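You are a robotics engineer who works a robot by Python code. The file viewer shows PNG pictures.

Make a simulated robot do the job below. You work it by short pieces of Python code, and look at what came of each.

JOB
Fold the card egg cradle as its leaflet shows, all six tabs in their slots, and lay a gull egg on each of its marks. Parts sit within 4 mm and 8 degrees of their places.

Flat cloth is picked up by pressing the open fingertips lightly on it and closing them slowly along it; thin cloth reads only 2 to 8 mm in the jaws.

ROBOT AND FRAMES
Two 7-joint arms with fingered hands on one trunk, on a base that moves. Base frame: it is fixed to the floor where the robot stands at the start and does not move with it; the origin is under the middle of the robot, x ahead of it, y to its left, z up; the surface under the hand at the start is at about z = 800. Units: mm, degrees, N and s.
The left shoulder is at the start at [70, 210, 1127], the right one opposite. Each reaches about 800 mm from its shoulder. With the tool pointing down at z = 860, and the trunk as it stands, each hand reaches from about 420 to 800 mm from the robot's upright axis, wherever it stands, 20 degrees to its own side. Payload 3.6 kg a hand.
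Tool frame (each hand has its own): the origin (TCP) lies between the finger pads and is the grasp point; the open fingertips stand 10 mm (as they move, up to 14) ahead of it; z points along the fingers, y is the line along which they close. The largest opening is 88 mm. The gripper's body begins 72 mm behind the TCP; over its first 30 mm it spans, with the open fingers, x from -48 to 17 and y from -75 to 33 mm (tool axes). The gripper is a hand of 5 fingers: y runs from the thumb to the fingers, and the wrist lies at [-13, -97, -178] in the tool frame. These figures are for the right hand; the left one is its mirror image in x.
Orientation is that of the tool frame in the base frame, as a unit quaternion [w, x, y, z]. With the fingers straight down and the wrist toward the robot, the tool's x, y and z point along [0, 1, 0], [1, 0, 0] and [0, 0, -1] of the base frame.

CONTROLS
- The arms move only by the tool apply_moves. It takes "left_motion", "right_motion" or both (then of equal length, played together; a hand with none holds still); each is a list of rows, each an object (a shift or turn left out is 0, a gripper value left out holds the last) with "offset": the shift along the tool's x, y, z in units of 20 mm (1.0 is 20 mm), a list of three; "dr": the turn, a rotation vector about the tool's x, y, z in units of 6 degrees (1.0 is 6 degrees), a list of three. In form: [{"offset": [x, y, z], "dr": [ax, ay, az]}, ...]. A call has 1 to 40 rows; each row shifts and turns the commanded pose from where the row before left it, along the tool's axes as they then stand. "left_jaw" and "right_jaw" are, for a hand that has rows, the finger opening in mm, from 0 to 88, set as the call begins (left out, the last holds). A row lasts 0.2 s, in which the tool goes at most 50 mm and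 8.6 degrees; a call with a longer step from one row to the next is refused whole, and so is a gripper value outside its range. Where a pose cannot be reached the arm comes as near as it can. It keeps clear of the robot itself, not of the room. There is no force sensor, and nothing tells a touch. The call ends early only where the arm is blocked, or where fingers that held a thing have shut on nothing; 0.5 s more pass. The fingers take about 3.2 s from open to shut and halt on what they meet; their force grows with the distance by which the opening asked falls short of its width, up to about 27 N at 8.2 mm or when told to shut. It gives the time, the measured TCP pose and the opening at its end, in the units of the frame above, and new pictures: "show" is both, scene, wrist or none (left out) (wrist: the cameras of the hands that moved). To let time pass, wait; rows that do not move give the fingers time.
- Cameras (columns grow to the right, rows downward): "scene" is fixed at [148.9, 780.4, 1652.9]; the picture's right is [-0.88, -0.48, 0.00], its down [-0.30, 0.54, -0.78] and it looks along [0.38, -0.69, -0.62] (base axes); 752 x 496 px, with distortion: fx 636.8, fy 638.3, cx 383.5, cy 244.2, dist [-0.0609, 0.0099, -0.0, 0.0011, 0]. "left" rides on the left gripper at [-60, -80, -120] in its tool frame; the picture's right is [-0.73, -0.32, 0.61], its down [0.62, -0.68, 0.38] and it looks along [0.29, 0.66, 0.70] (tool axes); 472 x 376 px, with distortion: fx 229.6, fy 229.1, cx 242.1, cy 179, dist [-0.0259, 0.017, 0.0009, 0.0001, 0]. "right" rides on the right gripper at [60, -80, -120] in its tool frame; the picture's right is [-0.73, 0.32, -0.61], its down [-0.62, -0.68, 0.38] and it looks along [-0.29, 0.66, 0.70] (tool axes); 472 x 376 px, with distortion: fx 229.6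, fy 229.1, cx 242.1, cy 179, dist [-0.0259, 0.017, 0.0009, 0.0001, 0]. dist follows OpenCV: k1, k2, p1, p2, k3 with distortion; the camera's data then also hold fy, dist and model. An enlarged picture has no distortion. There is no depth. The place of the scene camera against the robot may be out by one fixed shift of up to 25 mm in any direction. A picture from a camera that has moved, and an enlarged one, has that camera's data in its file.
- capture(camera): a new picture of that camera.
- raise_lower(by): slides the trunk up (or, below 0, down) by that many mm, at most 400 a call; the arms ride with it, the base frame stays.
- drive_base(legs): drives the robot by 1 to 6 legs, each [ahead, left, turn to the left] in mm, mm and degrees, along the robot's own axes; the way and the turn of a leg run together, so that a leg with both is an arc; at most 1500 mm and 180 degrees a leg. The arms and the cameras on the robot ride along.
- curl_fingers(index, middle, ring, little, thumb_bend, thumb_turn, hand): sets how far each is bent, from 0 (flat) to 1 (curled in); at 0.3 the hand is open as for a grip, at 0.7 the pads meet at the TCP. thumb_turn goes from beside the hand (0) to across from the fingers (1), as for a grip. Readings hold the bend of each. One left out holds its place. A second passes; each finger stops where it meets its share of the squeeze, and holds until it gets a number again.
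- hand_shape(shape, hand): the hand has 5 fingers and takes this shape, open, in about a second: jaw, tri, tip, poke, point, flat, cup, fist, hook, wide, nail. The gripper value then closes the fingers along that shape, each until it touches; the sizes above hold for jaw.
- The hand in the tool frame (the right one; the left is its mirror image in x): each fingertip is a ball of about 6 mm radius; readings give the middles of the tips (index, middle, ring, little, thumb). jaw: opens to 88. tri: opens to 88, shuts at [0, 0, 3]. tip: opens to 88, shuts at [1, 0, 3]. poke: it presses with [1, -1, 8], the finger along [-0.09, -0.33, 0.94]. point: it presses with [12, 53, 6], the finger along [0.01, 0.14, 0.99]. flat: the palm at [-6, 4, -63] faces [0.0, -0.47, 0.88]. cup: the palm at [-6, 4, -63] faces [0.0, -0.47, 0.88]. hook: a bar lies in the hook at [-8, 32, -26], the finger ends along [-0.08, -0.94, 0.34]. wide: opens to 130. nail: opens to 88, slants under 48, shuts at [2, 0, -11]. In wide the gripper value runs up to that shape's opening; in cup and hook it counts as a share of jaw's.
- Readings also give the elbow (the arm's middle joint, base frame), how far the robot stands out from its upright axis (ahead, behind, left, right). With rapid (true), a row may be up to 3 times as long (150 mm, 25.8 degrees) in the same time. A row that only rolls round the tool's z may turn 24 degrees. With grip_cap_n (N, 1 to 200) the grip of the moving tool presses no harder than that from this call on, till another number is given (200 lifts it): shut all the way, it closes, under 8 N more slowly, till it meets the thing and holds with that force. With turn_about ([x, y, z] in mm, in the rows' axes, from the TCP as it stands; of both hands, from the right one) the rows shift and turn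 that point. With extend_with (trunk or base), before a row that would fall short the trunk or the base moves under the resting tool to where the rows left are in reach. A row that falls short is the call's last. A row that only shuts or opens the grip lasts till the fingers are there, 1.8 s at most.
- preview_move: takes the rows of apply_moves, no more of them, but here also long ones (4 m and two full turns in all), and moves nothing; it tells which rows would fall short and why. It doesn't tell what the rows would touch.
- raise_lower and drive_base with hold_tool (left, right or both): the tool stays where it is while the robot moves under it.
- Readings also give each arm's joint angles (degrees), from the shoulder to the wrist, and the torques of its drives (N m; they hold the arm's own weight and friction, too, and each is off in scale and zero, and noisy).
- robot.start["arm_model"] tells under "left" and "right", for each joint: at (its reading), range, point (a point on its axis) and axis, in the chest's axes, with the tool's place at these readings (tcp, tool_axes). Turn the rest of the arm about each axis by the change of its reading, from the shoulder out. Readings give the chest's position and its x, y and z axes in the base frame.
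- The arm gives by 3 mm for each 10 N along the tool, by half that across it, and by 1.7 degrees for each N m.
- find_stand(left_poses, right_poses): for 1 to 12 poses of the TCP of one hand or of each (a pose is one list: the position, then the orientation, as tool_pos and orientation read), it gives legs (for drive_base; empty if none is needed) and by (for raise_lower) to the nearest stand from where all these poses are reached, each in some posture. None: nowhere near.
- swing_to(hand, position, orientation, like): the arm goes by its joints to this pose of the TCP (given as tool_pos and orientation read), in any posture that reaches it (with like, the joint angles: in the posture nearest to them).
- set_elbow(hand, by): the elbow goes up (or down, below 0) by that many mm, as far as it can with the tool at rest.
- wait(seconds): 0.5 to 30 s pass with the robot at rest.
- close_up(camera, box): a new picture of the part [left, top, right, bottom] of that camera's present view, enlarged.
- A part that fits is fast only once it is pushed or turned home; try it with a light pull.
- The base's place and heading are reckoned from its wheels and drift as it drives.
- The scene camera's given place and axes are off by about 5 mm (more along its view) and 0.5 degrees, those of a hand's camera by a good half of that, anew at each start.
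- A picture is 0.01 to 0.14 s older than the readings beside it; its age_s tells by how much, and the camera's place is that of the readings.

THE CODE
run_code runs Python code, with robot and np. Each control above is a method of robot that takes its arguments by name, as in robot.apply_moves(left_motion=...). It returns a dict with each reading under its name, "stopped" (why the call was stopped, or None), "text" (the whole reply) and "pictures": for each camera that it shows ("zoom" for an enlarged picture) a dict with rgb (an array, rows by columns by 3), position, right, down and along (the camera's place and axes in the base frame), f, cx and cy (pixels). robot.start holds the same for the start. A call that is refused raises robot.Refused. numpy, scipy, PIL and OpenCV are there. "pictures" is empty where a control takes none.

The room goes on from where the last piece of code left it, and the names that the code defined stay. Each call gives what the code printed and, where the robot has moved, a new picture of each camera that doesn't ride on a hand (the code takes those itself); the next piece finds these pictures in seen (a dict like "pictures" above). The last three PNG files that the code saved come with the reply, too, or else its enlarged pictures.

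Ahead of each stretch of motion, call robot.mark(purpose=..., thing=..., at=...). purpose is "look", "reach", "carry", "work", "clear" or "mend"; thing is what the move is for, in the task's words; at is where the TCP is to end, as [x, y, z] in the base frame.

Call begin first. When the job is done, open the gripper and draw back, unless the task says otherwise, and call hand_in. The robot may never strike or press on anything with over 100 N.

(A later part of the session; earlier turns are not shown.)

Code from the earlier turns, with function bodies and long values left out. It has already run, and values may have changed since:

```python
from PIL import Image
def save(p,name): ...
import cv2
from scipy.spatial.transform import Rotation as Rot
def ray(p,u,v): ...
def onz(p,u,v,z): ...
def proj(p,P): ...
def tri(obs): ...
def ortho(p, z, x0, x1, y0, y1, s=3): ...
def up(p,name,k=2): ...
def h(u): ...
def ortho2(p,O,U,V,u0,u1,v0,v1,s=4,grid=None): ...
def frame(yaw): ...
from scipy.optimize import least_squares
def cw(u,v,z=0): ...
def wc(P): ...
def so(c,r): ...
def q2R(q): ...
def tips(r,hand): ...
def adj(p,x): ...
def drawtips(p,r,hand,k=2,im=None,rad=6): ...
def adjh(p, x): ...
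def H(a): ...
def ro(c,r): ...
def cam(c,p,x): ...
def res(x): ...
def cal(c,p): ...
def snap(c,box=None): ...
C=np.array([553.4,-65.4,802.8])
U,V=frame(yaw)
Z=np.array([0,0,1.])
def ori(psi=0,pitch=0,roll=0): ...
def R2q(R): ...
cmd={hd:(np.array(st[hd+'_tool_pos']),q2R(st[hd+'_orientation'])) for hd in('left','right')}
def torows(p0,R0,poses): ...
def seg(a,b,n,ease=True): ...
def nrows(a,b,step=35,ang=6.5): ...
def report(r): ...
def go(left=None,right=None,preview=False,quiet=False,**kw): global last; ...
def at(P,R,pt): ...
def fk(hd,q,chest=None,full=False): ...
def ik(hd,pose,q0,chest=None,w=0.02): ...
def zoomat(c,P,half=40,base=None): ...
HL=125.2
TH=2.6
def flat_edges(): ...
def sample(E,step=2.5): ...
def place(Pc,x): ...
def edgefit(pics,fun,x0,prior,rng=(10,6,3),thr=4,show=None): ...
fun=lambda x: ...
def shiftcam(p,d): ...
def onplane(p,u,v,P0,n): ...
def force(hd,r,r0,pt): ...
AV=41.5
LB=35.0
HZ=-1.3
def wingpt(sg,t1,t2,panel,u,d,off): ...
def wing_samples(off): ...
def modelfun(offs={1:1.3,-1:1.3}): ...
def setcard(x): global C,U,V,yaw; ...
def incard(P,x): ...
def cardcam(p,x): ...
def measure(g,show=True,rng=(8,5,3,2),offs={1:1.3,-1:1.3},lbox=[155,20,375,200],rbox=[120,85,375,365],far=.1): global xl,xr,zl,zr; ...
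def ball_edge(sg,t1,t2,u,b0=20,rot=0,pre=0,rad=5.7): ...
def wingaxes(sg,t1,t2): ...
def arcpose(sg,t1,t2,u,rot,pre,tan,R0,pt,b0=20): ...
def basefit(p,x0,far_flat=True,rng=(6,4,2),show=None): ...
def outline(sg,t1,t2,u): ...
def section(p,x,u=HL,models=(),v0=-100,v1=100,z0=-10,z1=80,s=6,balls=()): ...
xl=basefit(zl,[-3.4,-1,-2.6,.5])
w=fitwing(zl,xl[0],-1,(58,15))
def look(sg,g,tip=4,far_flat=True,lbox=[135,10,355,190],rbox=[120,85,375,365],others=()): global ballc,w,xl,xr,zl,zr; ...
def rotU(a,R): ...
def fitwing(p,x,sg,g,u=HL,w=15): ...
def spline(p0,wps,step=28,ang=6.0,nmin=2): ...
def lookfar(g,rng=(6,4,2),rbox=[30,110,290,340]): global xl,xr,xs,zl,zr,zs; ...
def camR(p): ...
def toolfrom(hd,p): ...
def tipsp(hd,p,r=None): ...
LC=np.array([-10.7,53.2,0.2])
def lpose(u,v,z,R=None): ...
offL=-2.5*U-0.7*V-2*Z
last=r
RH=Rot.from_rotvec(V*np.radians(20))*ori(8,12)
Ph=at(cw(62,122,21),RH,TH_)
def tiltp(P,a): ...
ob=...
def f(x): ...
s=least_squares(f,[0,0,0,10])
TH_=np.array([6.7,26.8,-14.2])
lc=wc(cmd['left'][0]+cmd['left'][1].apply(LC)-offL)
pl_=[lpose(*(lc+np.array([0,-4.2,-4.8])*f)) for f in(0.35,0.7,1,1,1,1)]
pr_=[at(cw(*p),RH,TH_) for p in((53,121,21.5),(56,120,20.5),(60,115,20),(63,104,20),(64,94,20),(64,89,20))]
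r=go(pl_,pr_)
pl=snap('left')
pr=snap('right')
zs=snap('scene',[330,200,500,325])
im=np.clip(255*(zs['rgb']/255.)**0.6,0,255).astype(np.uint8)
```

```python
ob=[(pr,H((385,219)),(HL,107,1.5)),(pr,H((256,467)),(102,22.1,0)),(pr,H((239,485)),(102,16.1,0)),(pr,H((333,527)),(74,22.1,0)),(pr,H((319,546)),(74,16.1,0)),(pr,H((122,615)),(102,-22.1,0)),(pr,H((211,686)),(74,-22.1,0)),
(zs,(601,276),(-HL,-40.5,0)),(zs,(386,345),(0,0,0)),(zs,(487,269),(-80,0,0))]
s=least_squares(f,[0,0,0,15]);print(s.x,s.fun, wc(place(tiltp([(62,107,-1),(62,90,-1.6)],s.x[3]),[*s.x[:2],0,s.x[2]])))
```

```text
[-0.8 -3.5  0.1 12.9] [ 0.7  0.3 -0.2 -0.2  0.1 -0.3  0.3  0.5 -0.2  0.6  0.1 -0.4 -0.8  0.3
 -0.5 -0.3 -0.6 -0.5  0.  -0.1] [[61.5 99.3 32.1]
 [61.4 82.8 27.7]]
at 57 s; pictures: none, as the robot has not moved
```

```python
setcard([-0.5,-3.3,0,0.1])
lc=wc(cmd['left'][0]+cmd['left'][1].apply(LC)-offL); rc=wc(cmd['right'][0]+RH.apply(TH_));print(lc,rc)
pl_=spline(cmd['left'],[lpose(103.5,-68,42),lpose(110,-35,48),lpose(111,5,34),lpose(111,8,19)],step=17)+[lpose(111,8.3,13),lpose(111,8.6,7),lpose(111,9,1.5),lpose(111,9,-3)]
n=len(pl_); Pr=at(cw(64,86.5,19.5),RH,TH_)
pr_=seg(cmd['right'],Pr,2)+[Pr]*(n-2)
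robot.mark(purpose='work',thing='card: hold the base down',at=pl_[-1][0].tolist())
r=go(pl_,pr_)
pl=snap('left');pr=snap('right')
up(pl,'a.png');up(pr,'b.png')
zr=snap('right',[30,110,290,340]); mf=modelfun({1:1.3})
xr=edgefit([zr],mf,[0,0,0.5,0,0,0,27,8],[5,5,2,2,.1,.1,20,20],rng=(16,10,6,4,2),show=['c.png']);print('R',xr)
print(last['right_fingertips'],wc(tipsp('right',pr)),force('right',last,[16.75,0.18,5.51,0.5,-0.13,0.28,0.06],TH_))
```

```text
[103.3 -75.4  31.2] [64.3 92.4 20. ]
t 59.9 stopped None
left tcp(card) [164.4  10.    1.1] err [ 1.7 -0.1  5.9] rot err [-1.49, -0.05, -0.04] w 0.0
   q [79.7, 21.4, -101.1, 47.1, 133.5, -63.4, -84.7] tau [8.9, -3.0, 0.73, 0.6, -0.76, 0.24, -0.21]
right tcp(card) [56.  56.4  6.1] err [-0.9 -2.1 -1.9] rot err [0.15, 0.08, 0.14] w 40.1
   q [87.1, 20.0, -112.2, 75.5, 68.0, -39.4, 82.6] tau [19.69, -2.28, 8.27, 0.09, -0.32, 1.18, 0.1]
R (array([-0.1, -3.4, -7.1, -0. ,  0. ,  0. , 21.7,  6.3]), 0.15917291323484334, 83)
[[5.8, 28.3, -13.4], [-8.1, 31.2, -8.9], [-23.3, 26.7, -12.4], [-39.0, 17.7, -24.5], [40.5, 40.7, -35.1]] [[61.2 87.2 17.2]
 [50.3 91.   7.8]
 [34.1 89.4  6.6]
 [14.  85.3 13.8]
 [89.3 99.  47.2]] [6.6 3.7 2.2]
at 60 s; pictures: scene, a.png, b.png, c.png
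```

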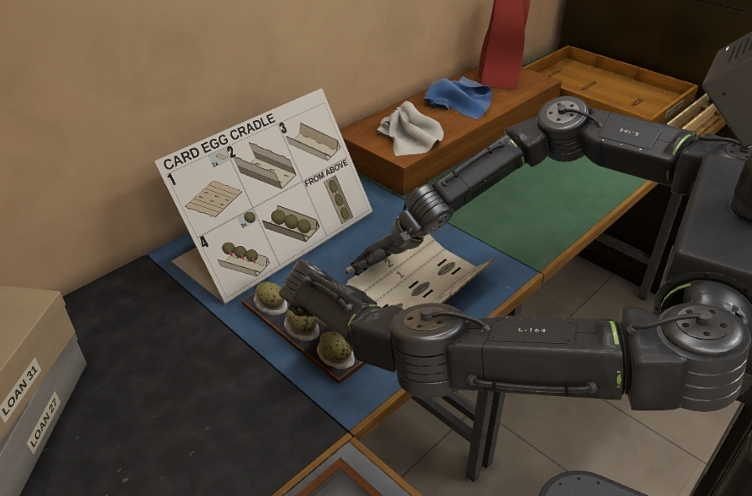

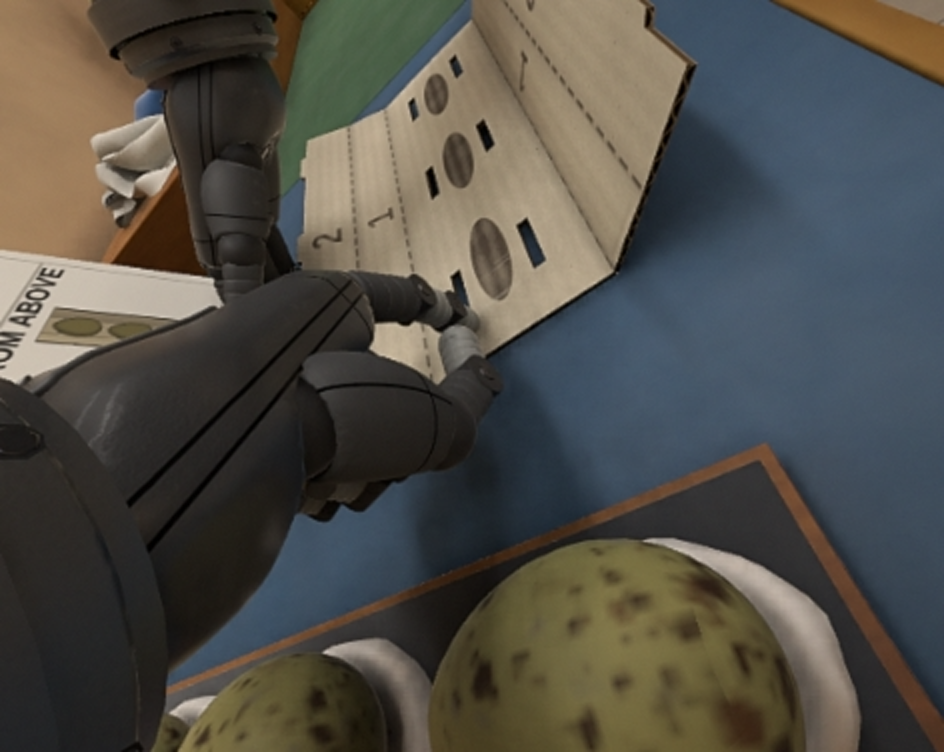

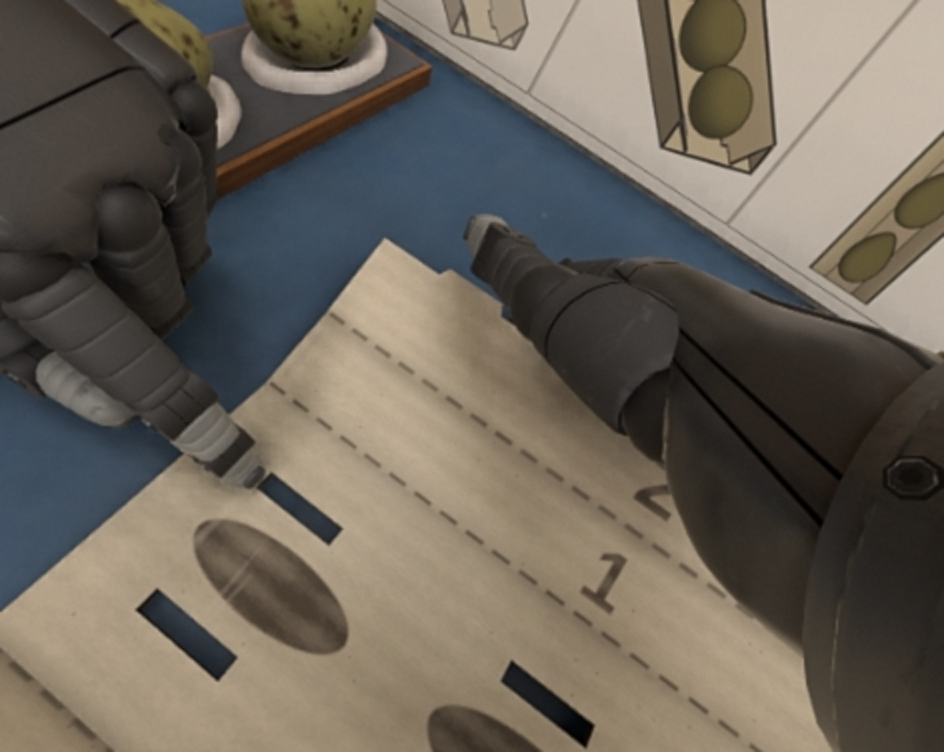

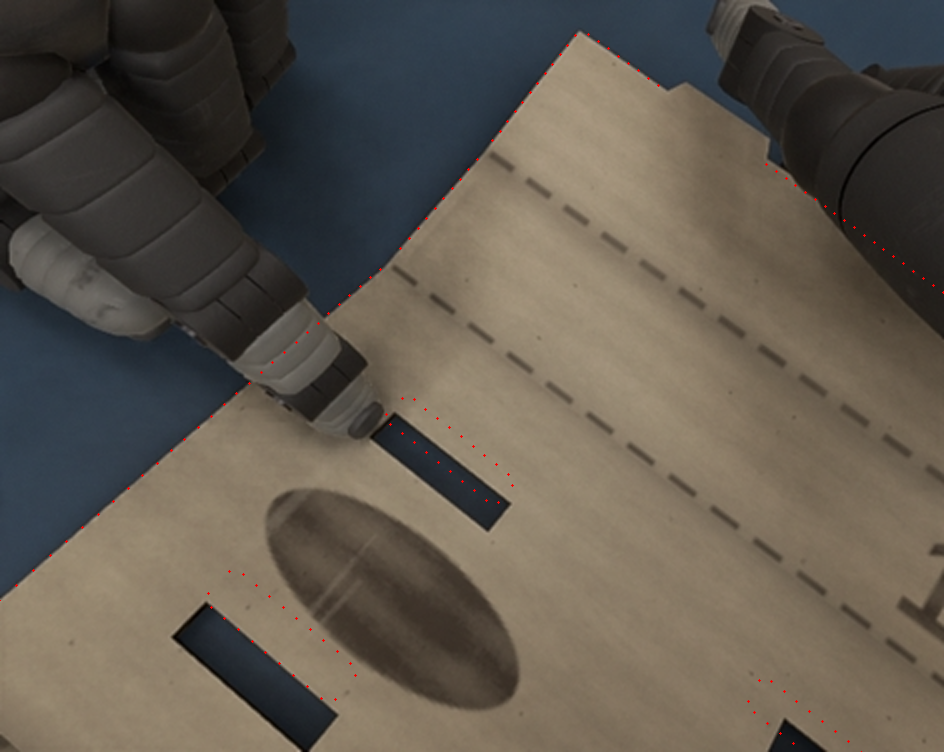

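```python
def place6(P,x): return place(Rot.from_rotvec(np.radians([x[4],x[5],0])).apply(np.atleast_2d(P)),x)
def ptfit(ob):
    def f(x): return np.concatenate([(proj(p,place6(P,x))[0]-uv)/p['f']*np.linalg.norm(p['position']-C) for p,uv,P in ob])
    s=least_squares(f,np.zeros(6));print(np.round(s.x,2).tolist(),np.abs(s.fun).max(),'\n',wc(place6([(HL,AV,0),(HL,-AV,0),(-HL,AV,0),(-HL,-AV,0)],s.x)));return s.x
x=ptfit([(zr,H((393,412)),(102,22.1,0)),(zr,H((370,438)),(102,16.1,0)),(zr,H((511,503)),(74,22.1,0)),(zr,H((489,532)),(74,16.1,0)),(zr,H((206,602)),(102,-16.1,0)),(zr,H((172,637)),(102,-22.1,0)),(zr,H((338,715)),(74,-16.1,0)),(zr,H((784,718)),(14,22.1,0)),(pr,H((595,725)),(-14,22.1,0)),(pr,H((586,746)),(-14,16.1,0))])
zl=snap('left',[135,5,355,185]);up(zl,'a.png')
zs=snap('scene',[330,200,500,325]); save(zs,'b.png')
Ps,Ts=sample(flat_edges()+[((HL,-38,0),(HL,38,0))],1.5)
f6=lambda x:(place6(Ps,x),place6(Ps+Ts,x))
print(edgefit([zr],f6,x,[5,5,5,5,5,5],rng=(4,2)))
print(edgefit([zl],f6,x+[-3.5,-1.5,-2,0,0,0],[5,5,5,5,5,5],rng=(8,4,2),show=['a.png']))
```

```text
[-3.01, -8.38, 6.4, -0.1, 0.34, 3.19] 0.7369427706930655 
 [[ 121.9   33.4   -0.3]
 [ 122.1  -49.6   -0.8]
 [-128.1   32.9   13.6]
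 [-127.9  -50.1   13.1]]
(array([-2.9, -8.5,  5.7, -0.2,  0.1,  2.8]), 0.0493464688558935, 124)
(array([ -6.8, -10.7,   4.2,  -0.3,  -0.1,   3. ]), 0.22447156825486386, 255)
at 60 s; pictures: b.png, a.png
```

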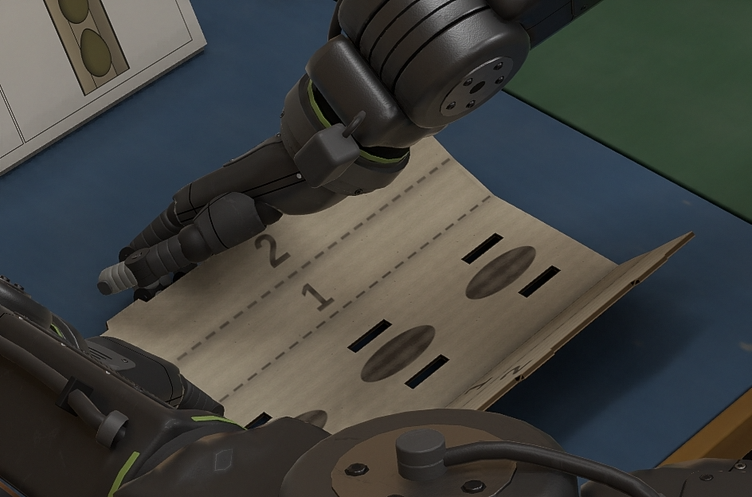

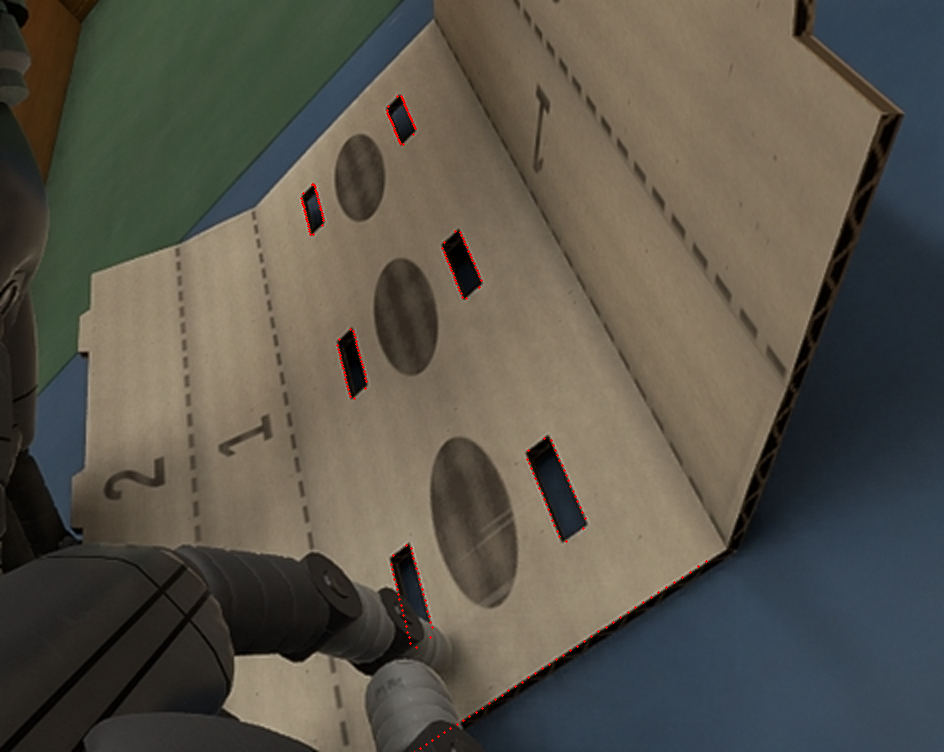

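```python
setcard([-3,-8.5,0,-0.2])
rc=wc(cmd['right'][0]+RH.apply(TH_));print(rc)
def hookp(u,al,R): return (u,AV+R*np.cos(np.radians(al)),HZ+R*np.sin(np.radians(al)))
pp=[hookp(70,20.5,56.5),hookp(73,21.5,55.5),hookp(76,25,55),hookp(78,30,54.5),hookp(79,36,54),hookp(80,43,53.5),hookp(80,50,53)]
L0_=cmd['left']
robot.mark(purpose='work',thing='far side of the card: fold it up along crease 1',at=at(cw(*hookp(76,97,50)),RH,TH_)[0].tolist())
r=go([(L0_[0]-d*Z-0.3*d*U,L0_[1]) for d in(2,3.5,3.5,3.5,3.5,3.5,3.5)],[at(cw(*p),RH,TH_) for p in pp])
def look6(x0=(0,0,0,0,0,0),lbox=[125,5,345,185],rbox=[30,110,290,340],rng=(10,6,4,2)):
    global zl,zr,xl,xr
    zl=snap('left',lbox);zr=snap('right',rbox)
    xl=edgefit([zl],f6,np.array(x0)+[-3.8,-2,-1.8,0,0,0],[5,5,5,5,5,5],rng=rng,show=['a.png']);print('L',xl)
    xr=edgefit([zr],f6,xl[0]-[-3.8,-2,-1.8,0,0,0],[3,3,3,1,1,1],rng=rng,show=['b.png']);print('R',xr)
look6()
up(snap('right'),'c.png')
print(wc(tipsp('right',zr)),force('right',last,[17.6,0.18,5.9,0.5,-0.13,0.28,0.06],TH_))
```

```text
[67.3 94.8 19.5]
t 62.1 stopped None
left tcp(card) [163.6  19.    0.7] err [-1.1  1.1  9. ] rot err [-2.07, -0.14, -0.27] w 80.6
   q [79.4, 21.4, -100.7, 47.0, 133.8, -63.4, -84.9] tau [6.77, -2.31, -1.37, 0.72, -1.66, 0.3, -0.22]
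right tcp(card) [70.  46.8 29.9] err [-2.7 -0.8  2.1] rot err [-0.0, 0.25, 0.1] w 40.1
   q [89.3, 20.3, -111.0, 80.8, 65.7, -43.1, 87.4] tau [16.8, -2.42, 7.21, 2.45, 0.17, 0.88, 0.0]
L (array([-3.6, -1.2, -2.7,  0.5, -0.2,  0.3]), 0.0170879841262437, 253)
R (array([ 1. ,  0.8,  0.8,  0.7, -0.4, -0. ]), 0.03595929833590461, 149)
[[ 78.3  76.2  41.4]
 [ 66.2  80.1  30.8]
 [ 50.   78.5  29.6]
 [ 29.9  74.5  36.7]
 [105.1  88.   70.4]] [ 3.3 -3.2  0.2]
at 62 s; pictures: scene, a.png, b.png, c.png
```

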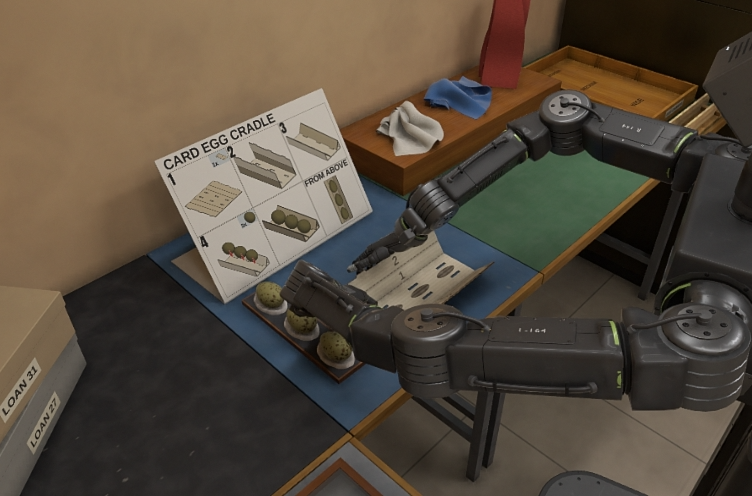

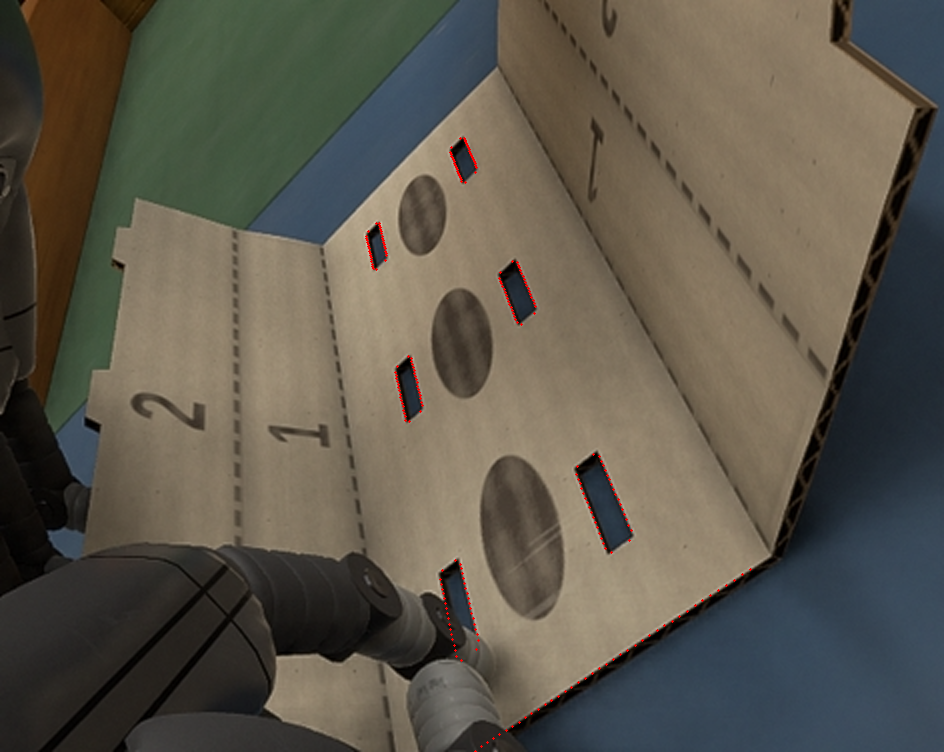

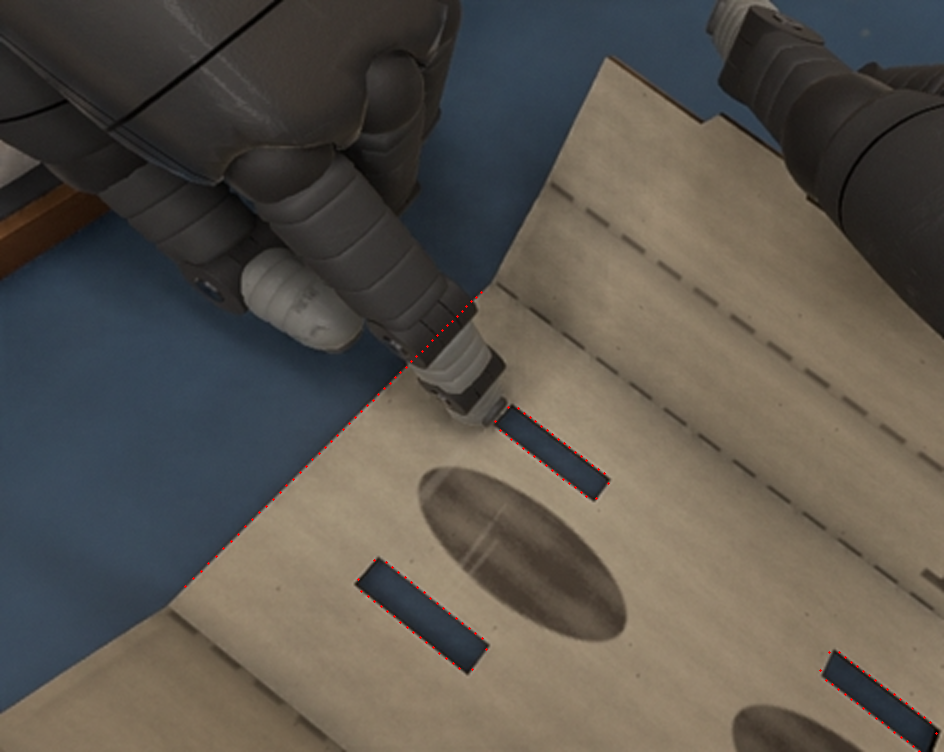

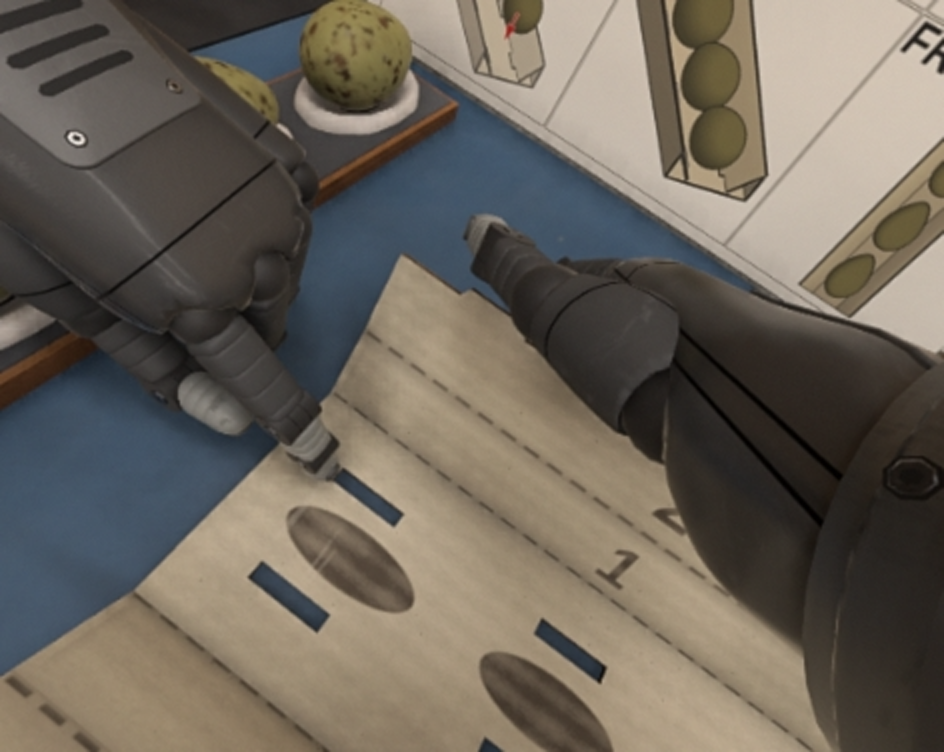

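```python
setcard([0.5,0.8,0,0.55])
als=[56,63,70,77,84,90,95]
ps=[at(cw(*hookp(80-4*(i+1)/7,a,52.5)),Rot.from_rotvec(Z*np.radians(8*min(1,(i+1)/5)))*RH,TH_) for i,a in enumerate(als)]
r=go(right=ps)
look6()
up(snap('right'),'c.png')
print(wc(tipsp('right',zr)),force('right',last,[16.5,0.18,5.9,0.5,-0.13,0.28,0.06],TH_))
```

```text
t 64.2 stopped None
left tcp(card) [162.5  18.6   1.2] err [-1.5 -0.1  9.5] rot err [-2.07, -0.14, -0.16] w 0.0
   q [79.1, 21.2, -100.7, 46.6, 133.8, -63.3, -85.1] tau [6.64, -1.47, -1.26, -0.13, -1.77, 0.1, -0.34]
right tcp(card) [63.9  9.8 41. ] err [-1.2 -0.4  1.5] rot err [-0.02, 0.27, 0.09] w 39.8
   q [91.3, 24.0, -111.4, 89.8, 66.0, -42.0, 83.7] tau [14.94, -1.4, 5.74, 2.52, 0.16, 0.45, -0.03]
L (array([-5.2, -6.3, -1.9, -1.5, -0.2,  0.2]), 0.02872922158391692, 251)
R (array([ 0.3, -3.7,  1.2, -1.4, -0.6,  0.1]), 0.2167712381928228, 184)
[[ 77.3  37.7  53.7]
 [ 65.8  43.1  43.2]
 [ 49.7  43.7  41.9]
 [ 29.2  42.4  49. ]
 [105.4  45.8  82.8]] [ 0.5 -4.3 -0.7]
at 64 s; pictures: scene, a.png, b.png, c.png
```

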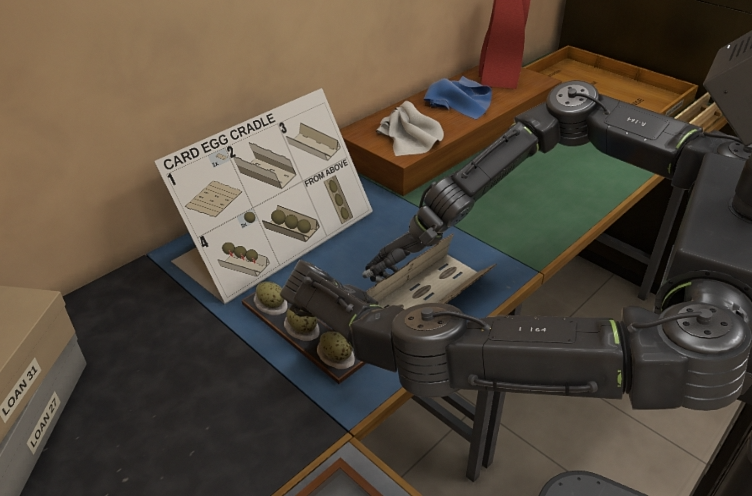

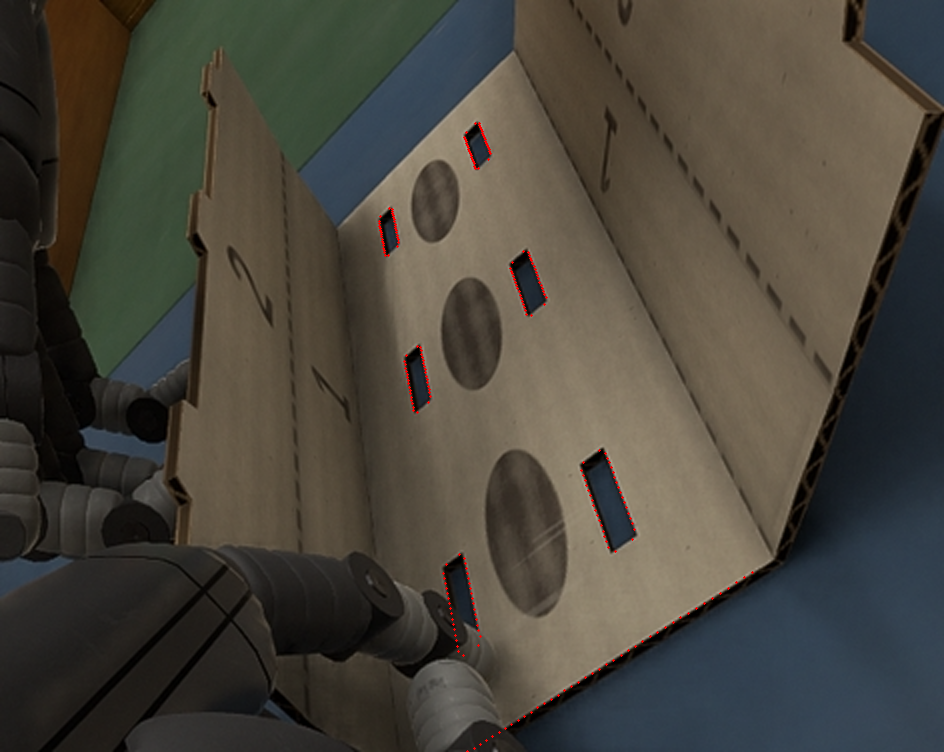

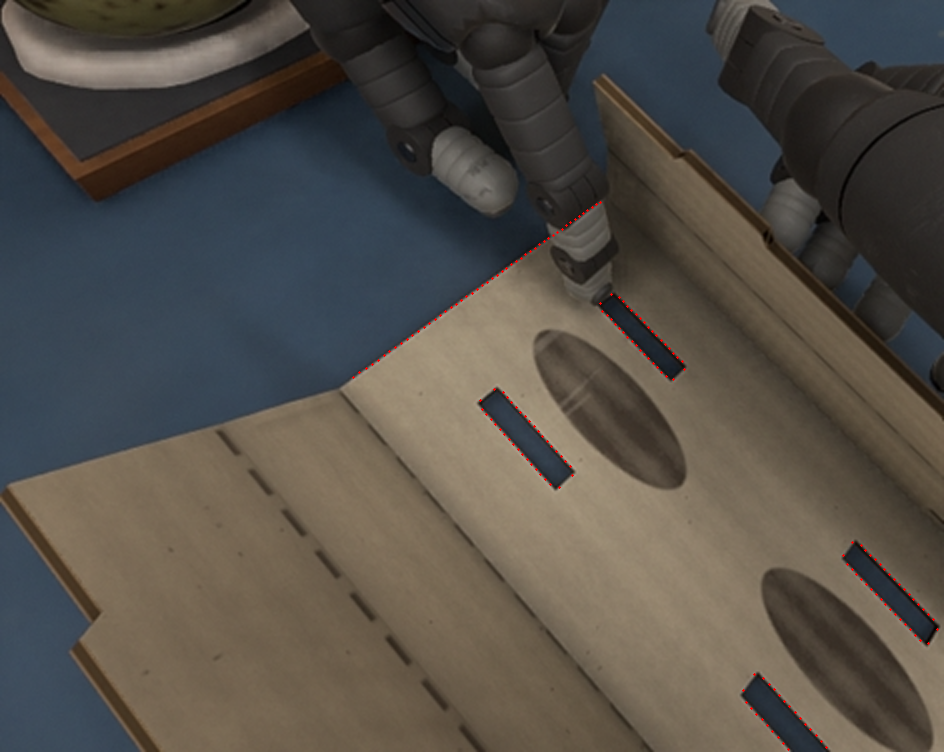

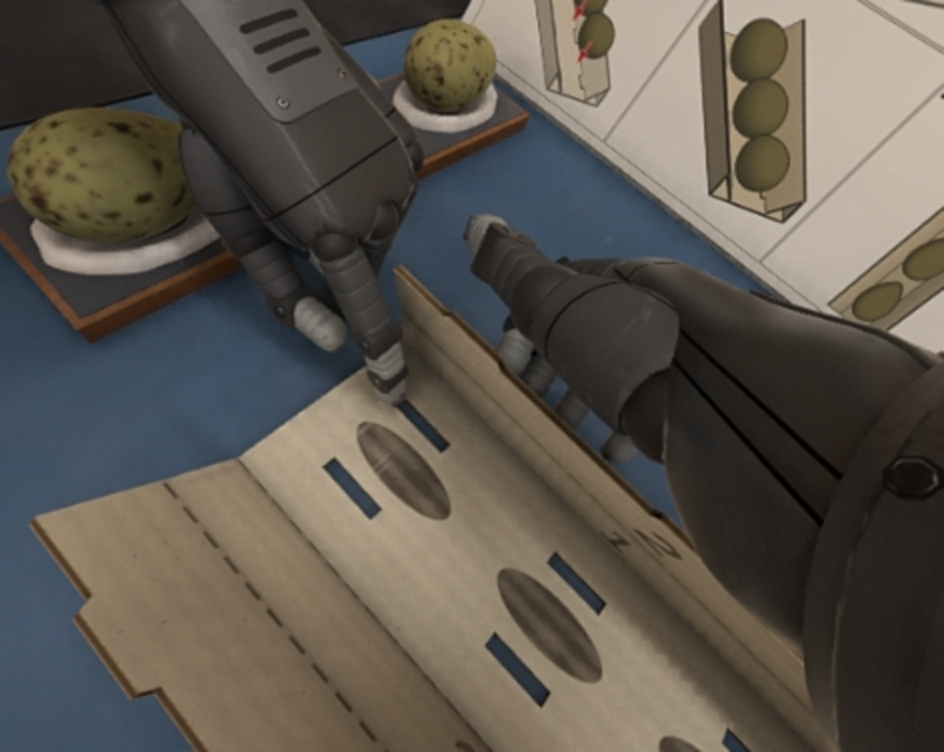

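```python
setcard([-0.6,-4.2,0,-1.45])
mf=modelfun({1:1.3})
print(edgefit([zl],mf,[-4.6,-2.1,-1.9,0,0,0,95,7],[5,5,3,5,.1,.1,20,20],rng=(10,6,4,2)))
def orib(pitch,roll=0,psi=0): return ori(psi,pitch,roll)
print(orib(0,10).as_matrix()@[-36,8,-10])
ch0=(np.array(last['chest position']),np.array(last['chest axes']).T);print(ch0[0])
for dz in(0,80,160):
    ch=(ch0[0]+[0,0,dz],ch0[1])
    for nm,P,pi,ro_ in(('n0',(60,-75,45),0,8),('n0',(60,-75,45),-10,8),('n1',(60,-38,56),50,8),('n2',(60,-35,32),55,8),('f0',(60,75,45),10,8),('f1',(60,38,56),-40,8),('f2',(60,35,32),-45,8)):
        q,e,el=ik('right',(cw(*P),orib(pi,ro_)),last['right_joint angles'],ch); print(dz,nm,pi,q,round(e,1),el)
    print(' L',ik('left',cmd['left'],last['left_joint angles'],ch))
```

```text
(array([-3.6, -2.3, -1.2,  0.1, -0. , -0. , 97.5,  9. ]), 0.2637389696971093, 271)
[ -2.5 -38.    3.6]
[   2.3    0.  1127. ]
0 n0 0 [ 104.4    7.7 -124.6  108.3   54.5  -68.4  133. ] 0.0 [ 370.8 -228.1 1187.8]
0 n0 -10 [ 106.6    1.6 -130.   111.    47.2  -74.1  143.9] 0.0 [ 368.9 -197.2 1197.3]
0 n1 50 [  92.9    9.8 -113.2   62.3  118.6  -71.5   66.3] 0.0 [ 376.2 -236.6 1131.4]
0 n2 55 [  87.7    6.6 -112.4   52.1  121.8  -75.1   59.8] 0.0 [ 376.3 -219.1 1104.1]
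0 f0 10 [  89.6   12.9 -107.5   69.6   68.9  -60.7   85.8] 0.0 [ 374.4 -252.  1116.7]
0 f1 -40 [ 104.3   -8.1 -147.    95.8   29.3  -81.   154.4] 3.6 [ 367.3 -151.7 1178. ]
0 f2 -45 [  99.4   -7.2 -147.    92.4   24.6  -81.   153.1] 19.7 [ 371.5 -156.8 1152.5]
 L (array([ 73.2,  19.8, -86.7,  44.1, 118.3, -67.9, -82.1]), np.float64(0.010680269951938), array([ 355.4,  286.6, 1042.6]))
80 n0 0 [  87.5    9.  -122.3  100.9   41.   -71.6  131.1] 0.0 [ 375.1 -234.2 1178.7]
80 n0 -10 [  88.6    4.  -128.1  102.6   33.6  -78.4  140.5] 0.0 [ 376.3 -209.2 1182.1]
80 n1 50 [  81.1    7.2 -109.2   53.8  110.1  -69.1   63. ] 0.0 [ 371.8 -222.2 1150.3]
80 n2 55 [  75.4    1.6 -106.9   38.2  113.2  -74.2   53.4] 0.0 [ 364.6 -191.3 1121.8]
80 f0 10 [ 75.6  10.8 -99.5  61.4  56.4 -58.7  83.3] 0.0 [ 365.2 -239.8 1126.6]
80 f1 -40 [ 18.5  -0.2 -43.4  83.4 -57.  -56.   78.7] 0.0 [ 186.7 -189.9  923.1]
80 f2 -45 [ 18.    0.1 -46.1  76.7 -68.  -54.2  90.9] 0.0 [ 183.1 -190.2  921.7]
 L (array([  64.8,    3.8,  -67.2,   11.9,  103.5,  -72.1, -100.8]), np.float64(1.142681834641228), array([ 352.6,  203.4, 1086.4]))
160 n0 0 [  64.9   12.  -109.7   89.4   23.9  -73.5  119.8] 0.0 [ 342.1 -247.8 1149. ]
160 n0 -10 [  58.2   11.8 -106.8   90.2    8.7  -81.   120. ] 0.0 [ 325.  -246.1 1119.2]
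160 n1 50 [  67.9    0.1 -101.1   35.1  100.8  -68.8   53.6] 0.0 [ 351.5 -183.  1167. ]
160 n2 55 [ 62.7  -9.9 -92.   11.2  97.8 -72.4  39.8] 9.4 [ 332.8 -129.2 1150. ]
160 f0 10 [ 61.1   4.4 -85.8  45.5  42.8 -53.8  74.5] 0.0 [ 339.9 -205.3 1140.1]
160 f1 -40 [ 21.3  -0.3 -49.8  65.3 -65.4 -53.2  99.3] 0.0 [ 198.  -186.8 1008.3]
160 f2 -45 [ 22.5  -2.4 -53.2  54.2 -76.8 -54.4 113.7] 0.0 [ 202.2 -174.4 1011.7]
 L (array([  56.4,    2.4,  -51.8,   11.2,   88.6,  -62. , -106.2]), np.float64(25.268444887415125), array([ 335.2,  200. , 1132. ]))
at 64 s; pictures: none, as the robot has not moved
```

```python
Rc=cmd['right'][1]
ps=spline(cmd['right'],[at(cw(74,50,72),Rc,TH_),at(cw(68,50,98),Rc,TH_),(cw(58,-35,100),orib(2,10,4))],step=22)
RN0=orib(0,6)
robot.mark(purpose='reach',thing='near flap of the card (panel 2)',at=cw(60,-69,47).tolist())
r=go(right=ps,quiet=True)
r=robot.hand_shape(shape='jaw',hand='right'); last=r; print(r['right_fingertips'])
ps=spline(cmd['right'],[(cw(60,-72,82),RN0),(cw(60,-74,64),RN0)],step=8)
print(len(ps))
r=go(right=ps,right_jaw=25)
print(r['right_fingertips'],r['right_bend'])
def look(sg,g,lbox=[135,0,365,183],rbox=[90,70,370,360],others=(),x0=(0,0,0,0),u=HL):
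    global zl,zr,xl,xr,w,TP
    zl=snap('left',lbox); zr=snap('right',rbox)
    x6=edgefit([zl],f6,np.r_[np.array(x0)+[-3.8,-2,-1.5,0],0,0],[5,5,3,5,.7,.7],rng=(10,6,4,2),show=['b.png']);print('L',x6);xl=x6
    xr=edgefit([zr],f6,x6[0]-[-3.8,-2,-1.8,0,0,0],[2,2,2,.5,.4,.4],rng=(8,5,3,2),show=['c.png']);print('R',xr)
    w=fitwing(zl,xl[0],sg,g,u);print('angles',w,'edge',wingpt(sg,*w,2,0,LB,0))
    TP=incard(tipsp('right',zr),xr[0]);print('tips',TP.round(1).tolist())
    Image.fromarray(section(zl,xl[0],u,models=[(sg,*w)]+list(others),balls=TP[[0,1,2,4]])).save('a.png')
def incard(P,x):
    R=Rot.from_rotvec(np.radians([0,0,x[3]]))
    d=R.inv().apply(np.array(P)-(C+x[0]*U+x[1]*V+x[2]*Z)); o=np.stack([d@U,d@V,d[...,2]],-1)
    if len(x)==6: o=Rot.from_rotvec(np.radians([x[4],x[5],0])).inv().apply(o)
    return o
look(-1,(52,3))
print(edgefit([zl],mf,[-3.6,-2.3,-1.2,0,0,0,51,3],[5,5,3,5,.1,.1,20,20],rng=(14,8,4,2)))
```

```text
[[4.5, 48.8, 2.1], [-8.6, 47.8, 3.0], [-23.9, 49.6, -0.2], [-36.0, 46.2, -15.6], [7.0, -45.3, 2.5]]
9
t 70.4 stopped None
left tcp(card) [163.4  18.5   2.1] err [-1.8 -0.3 10.4] rot err [-2.19, -0.24, -0.27] w 80.7
   q [79.1, 20.9, -100.6, 46.3, 133.9, -63.5, -85.2] tau [7.06, 0.28, -2.01, -0.67, -2.21, 0.27, -0.34]
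right tcp(card) [ 58.3 -72.7  63.5] err [-1.7  1.3 -0.5] rot err [-0.23, 0.01, 0.01] w 25.2
   q [105.3, 8.8, -121.3, 108.9, 57.6, -72.0, 129.0] tau [13.26, 0.25, 5.22, 0.05, -0.46, -0.19, 0.13]
[[4.2, 17.8, 3.2], [-9.3, 19.1, 4.3], [-22.9, 19.8, -0.1], [-34.5, 19.7, -10.2], [-0.1, -18.6, 1.9]] [0.59, 0.58, 0.58, 0.59, 0.59, 1.0]
L (array([-4.2, -1.5, -2.3, -0.2, -0.2,  0.2]), 0.025585235345031314, 252)
R (array([-0.6,  0.5,  0.7, -0.2, -0.5,  0. ]), 0.24261775549403264, 199)
angles (46.5, 4.25) edge [  0.  -84.6  47.9]
tips [[63.2, -56.6, 61.0], [49.9, -55.2, 58.5], [35.9, -54.5, 61.4], [23.3, -54.7, 70.2], [58.7, -93.0, 61.5]]
(array([-3.2, -1.7, -1.8, -0.1,  0. ,  0. , 47.1, -3.8]), 0.2186338069560004, 252)
at 70 s; pictures: scene, b.png, c.png, a.png
```

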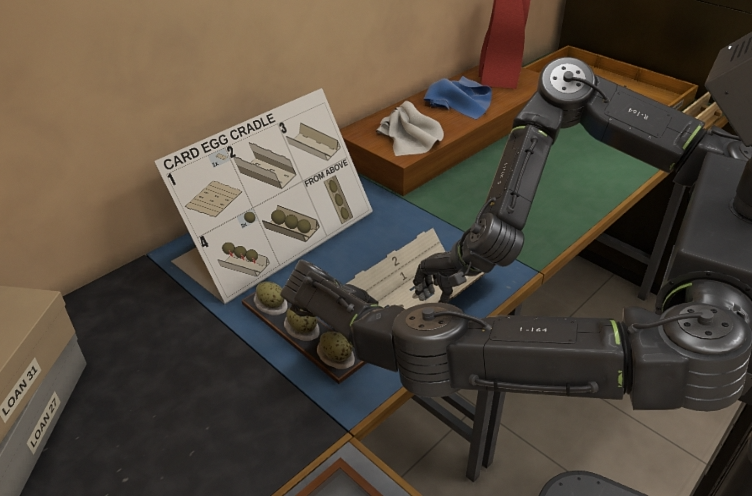

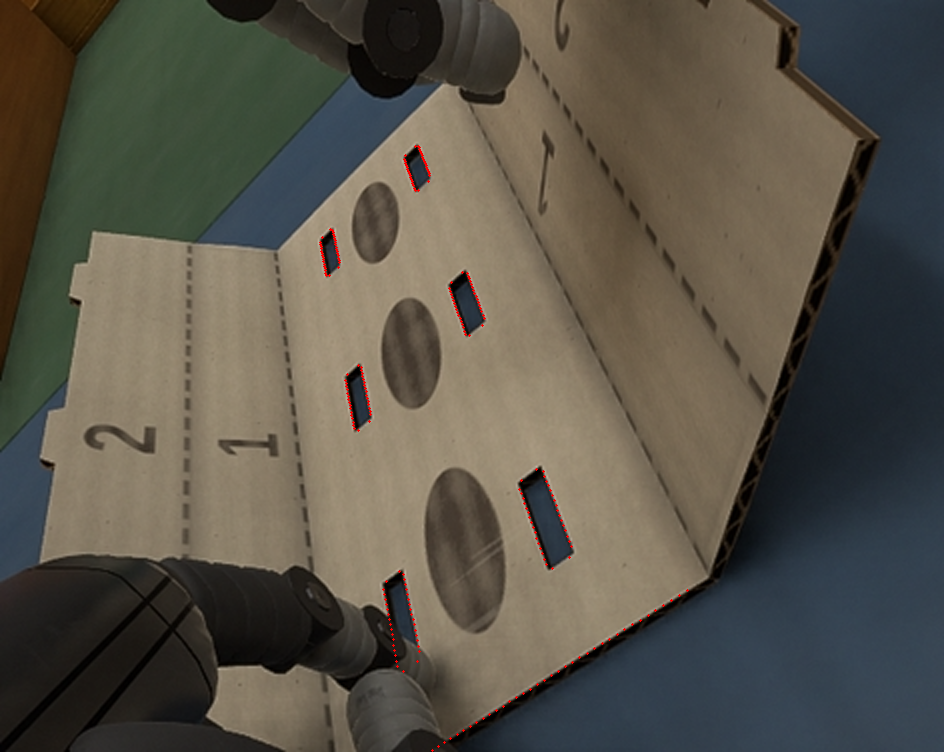

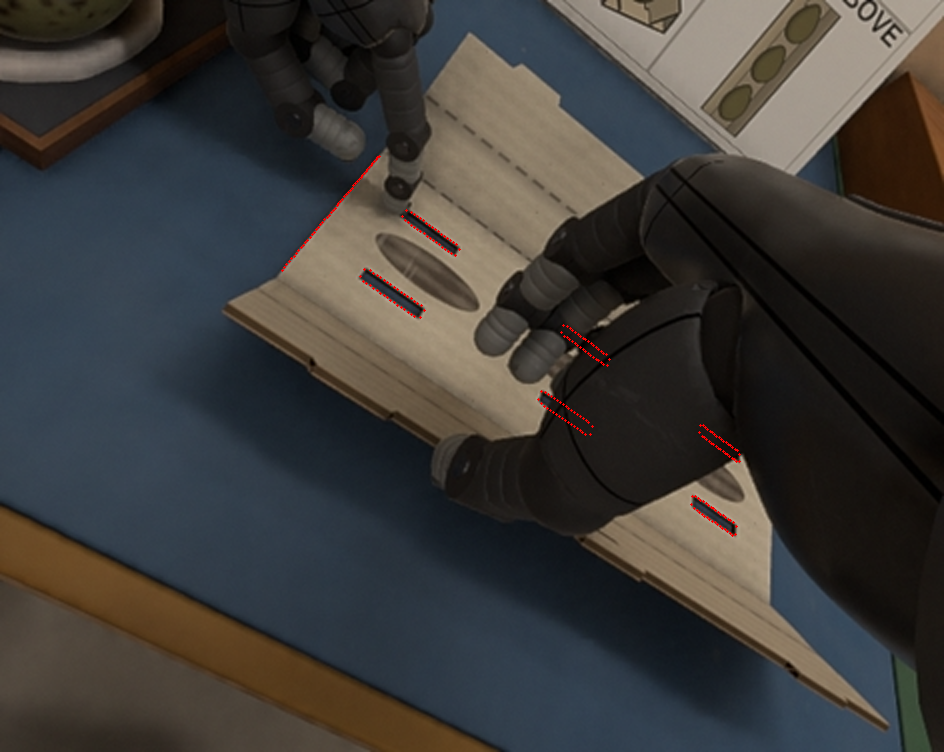

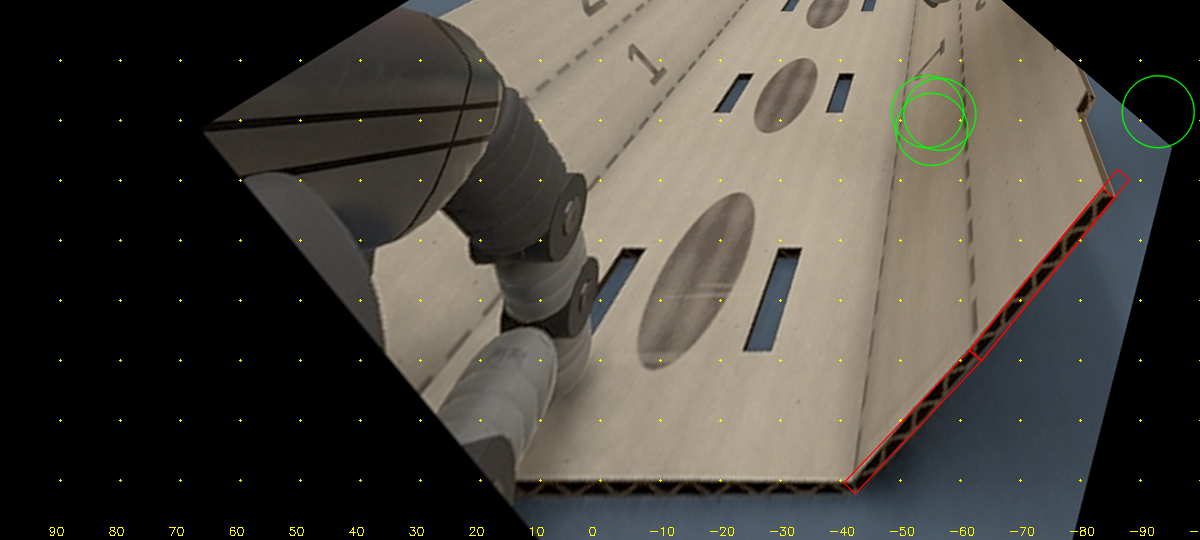

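```python
def bright(p,k=1,g=0.6,m=1.2):
    im=np.clip(255*(p['rgb']/255.)**g*m,0,255).astype(np.uint8)
    return cv2.resize(im,None,fx=k,fy=k,interpolation=cv2.INTER_CUBIC)
zb=zoomat('scene',np.array(last['right_tool_pos'])+30*Z,45); Image.fromarray(drawtips(zb,last,'right',1,bright(zb))).save('a.png')
za=snap('right',[195,125,325,300]); Image.fromarray(bright(za,2)).save('b.png')
zc=snap('left',[165,0,285,60]); Image.fromarray(bright(zc,2)).save('c.png')
```

```text
at 70 s; pictures: a.png, b.png, c.png
```

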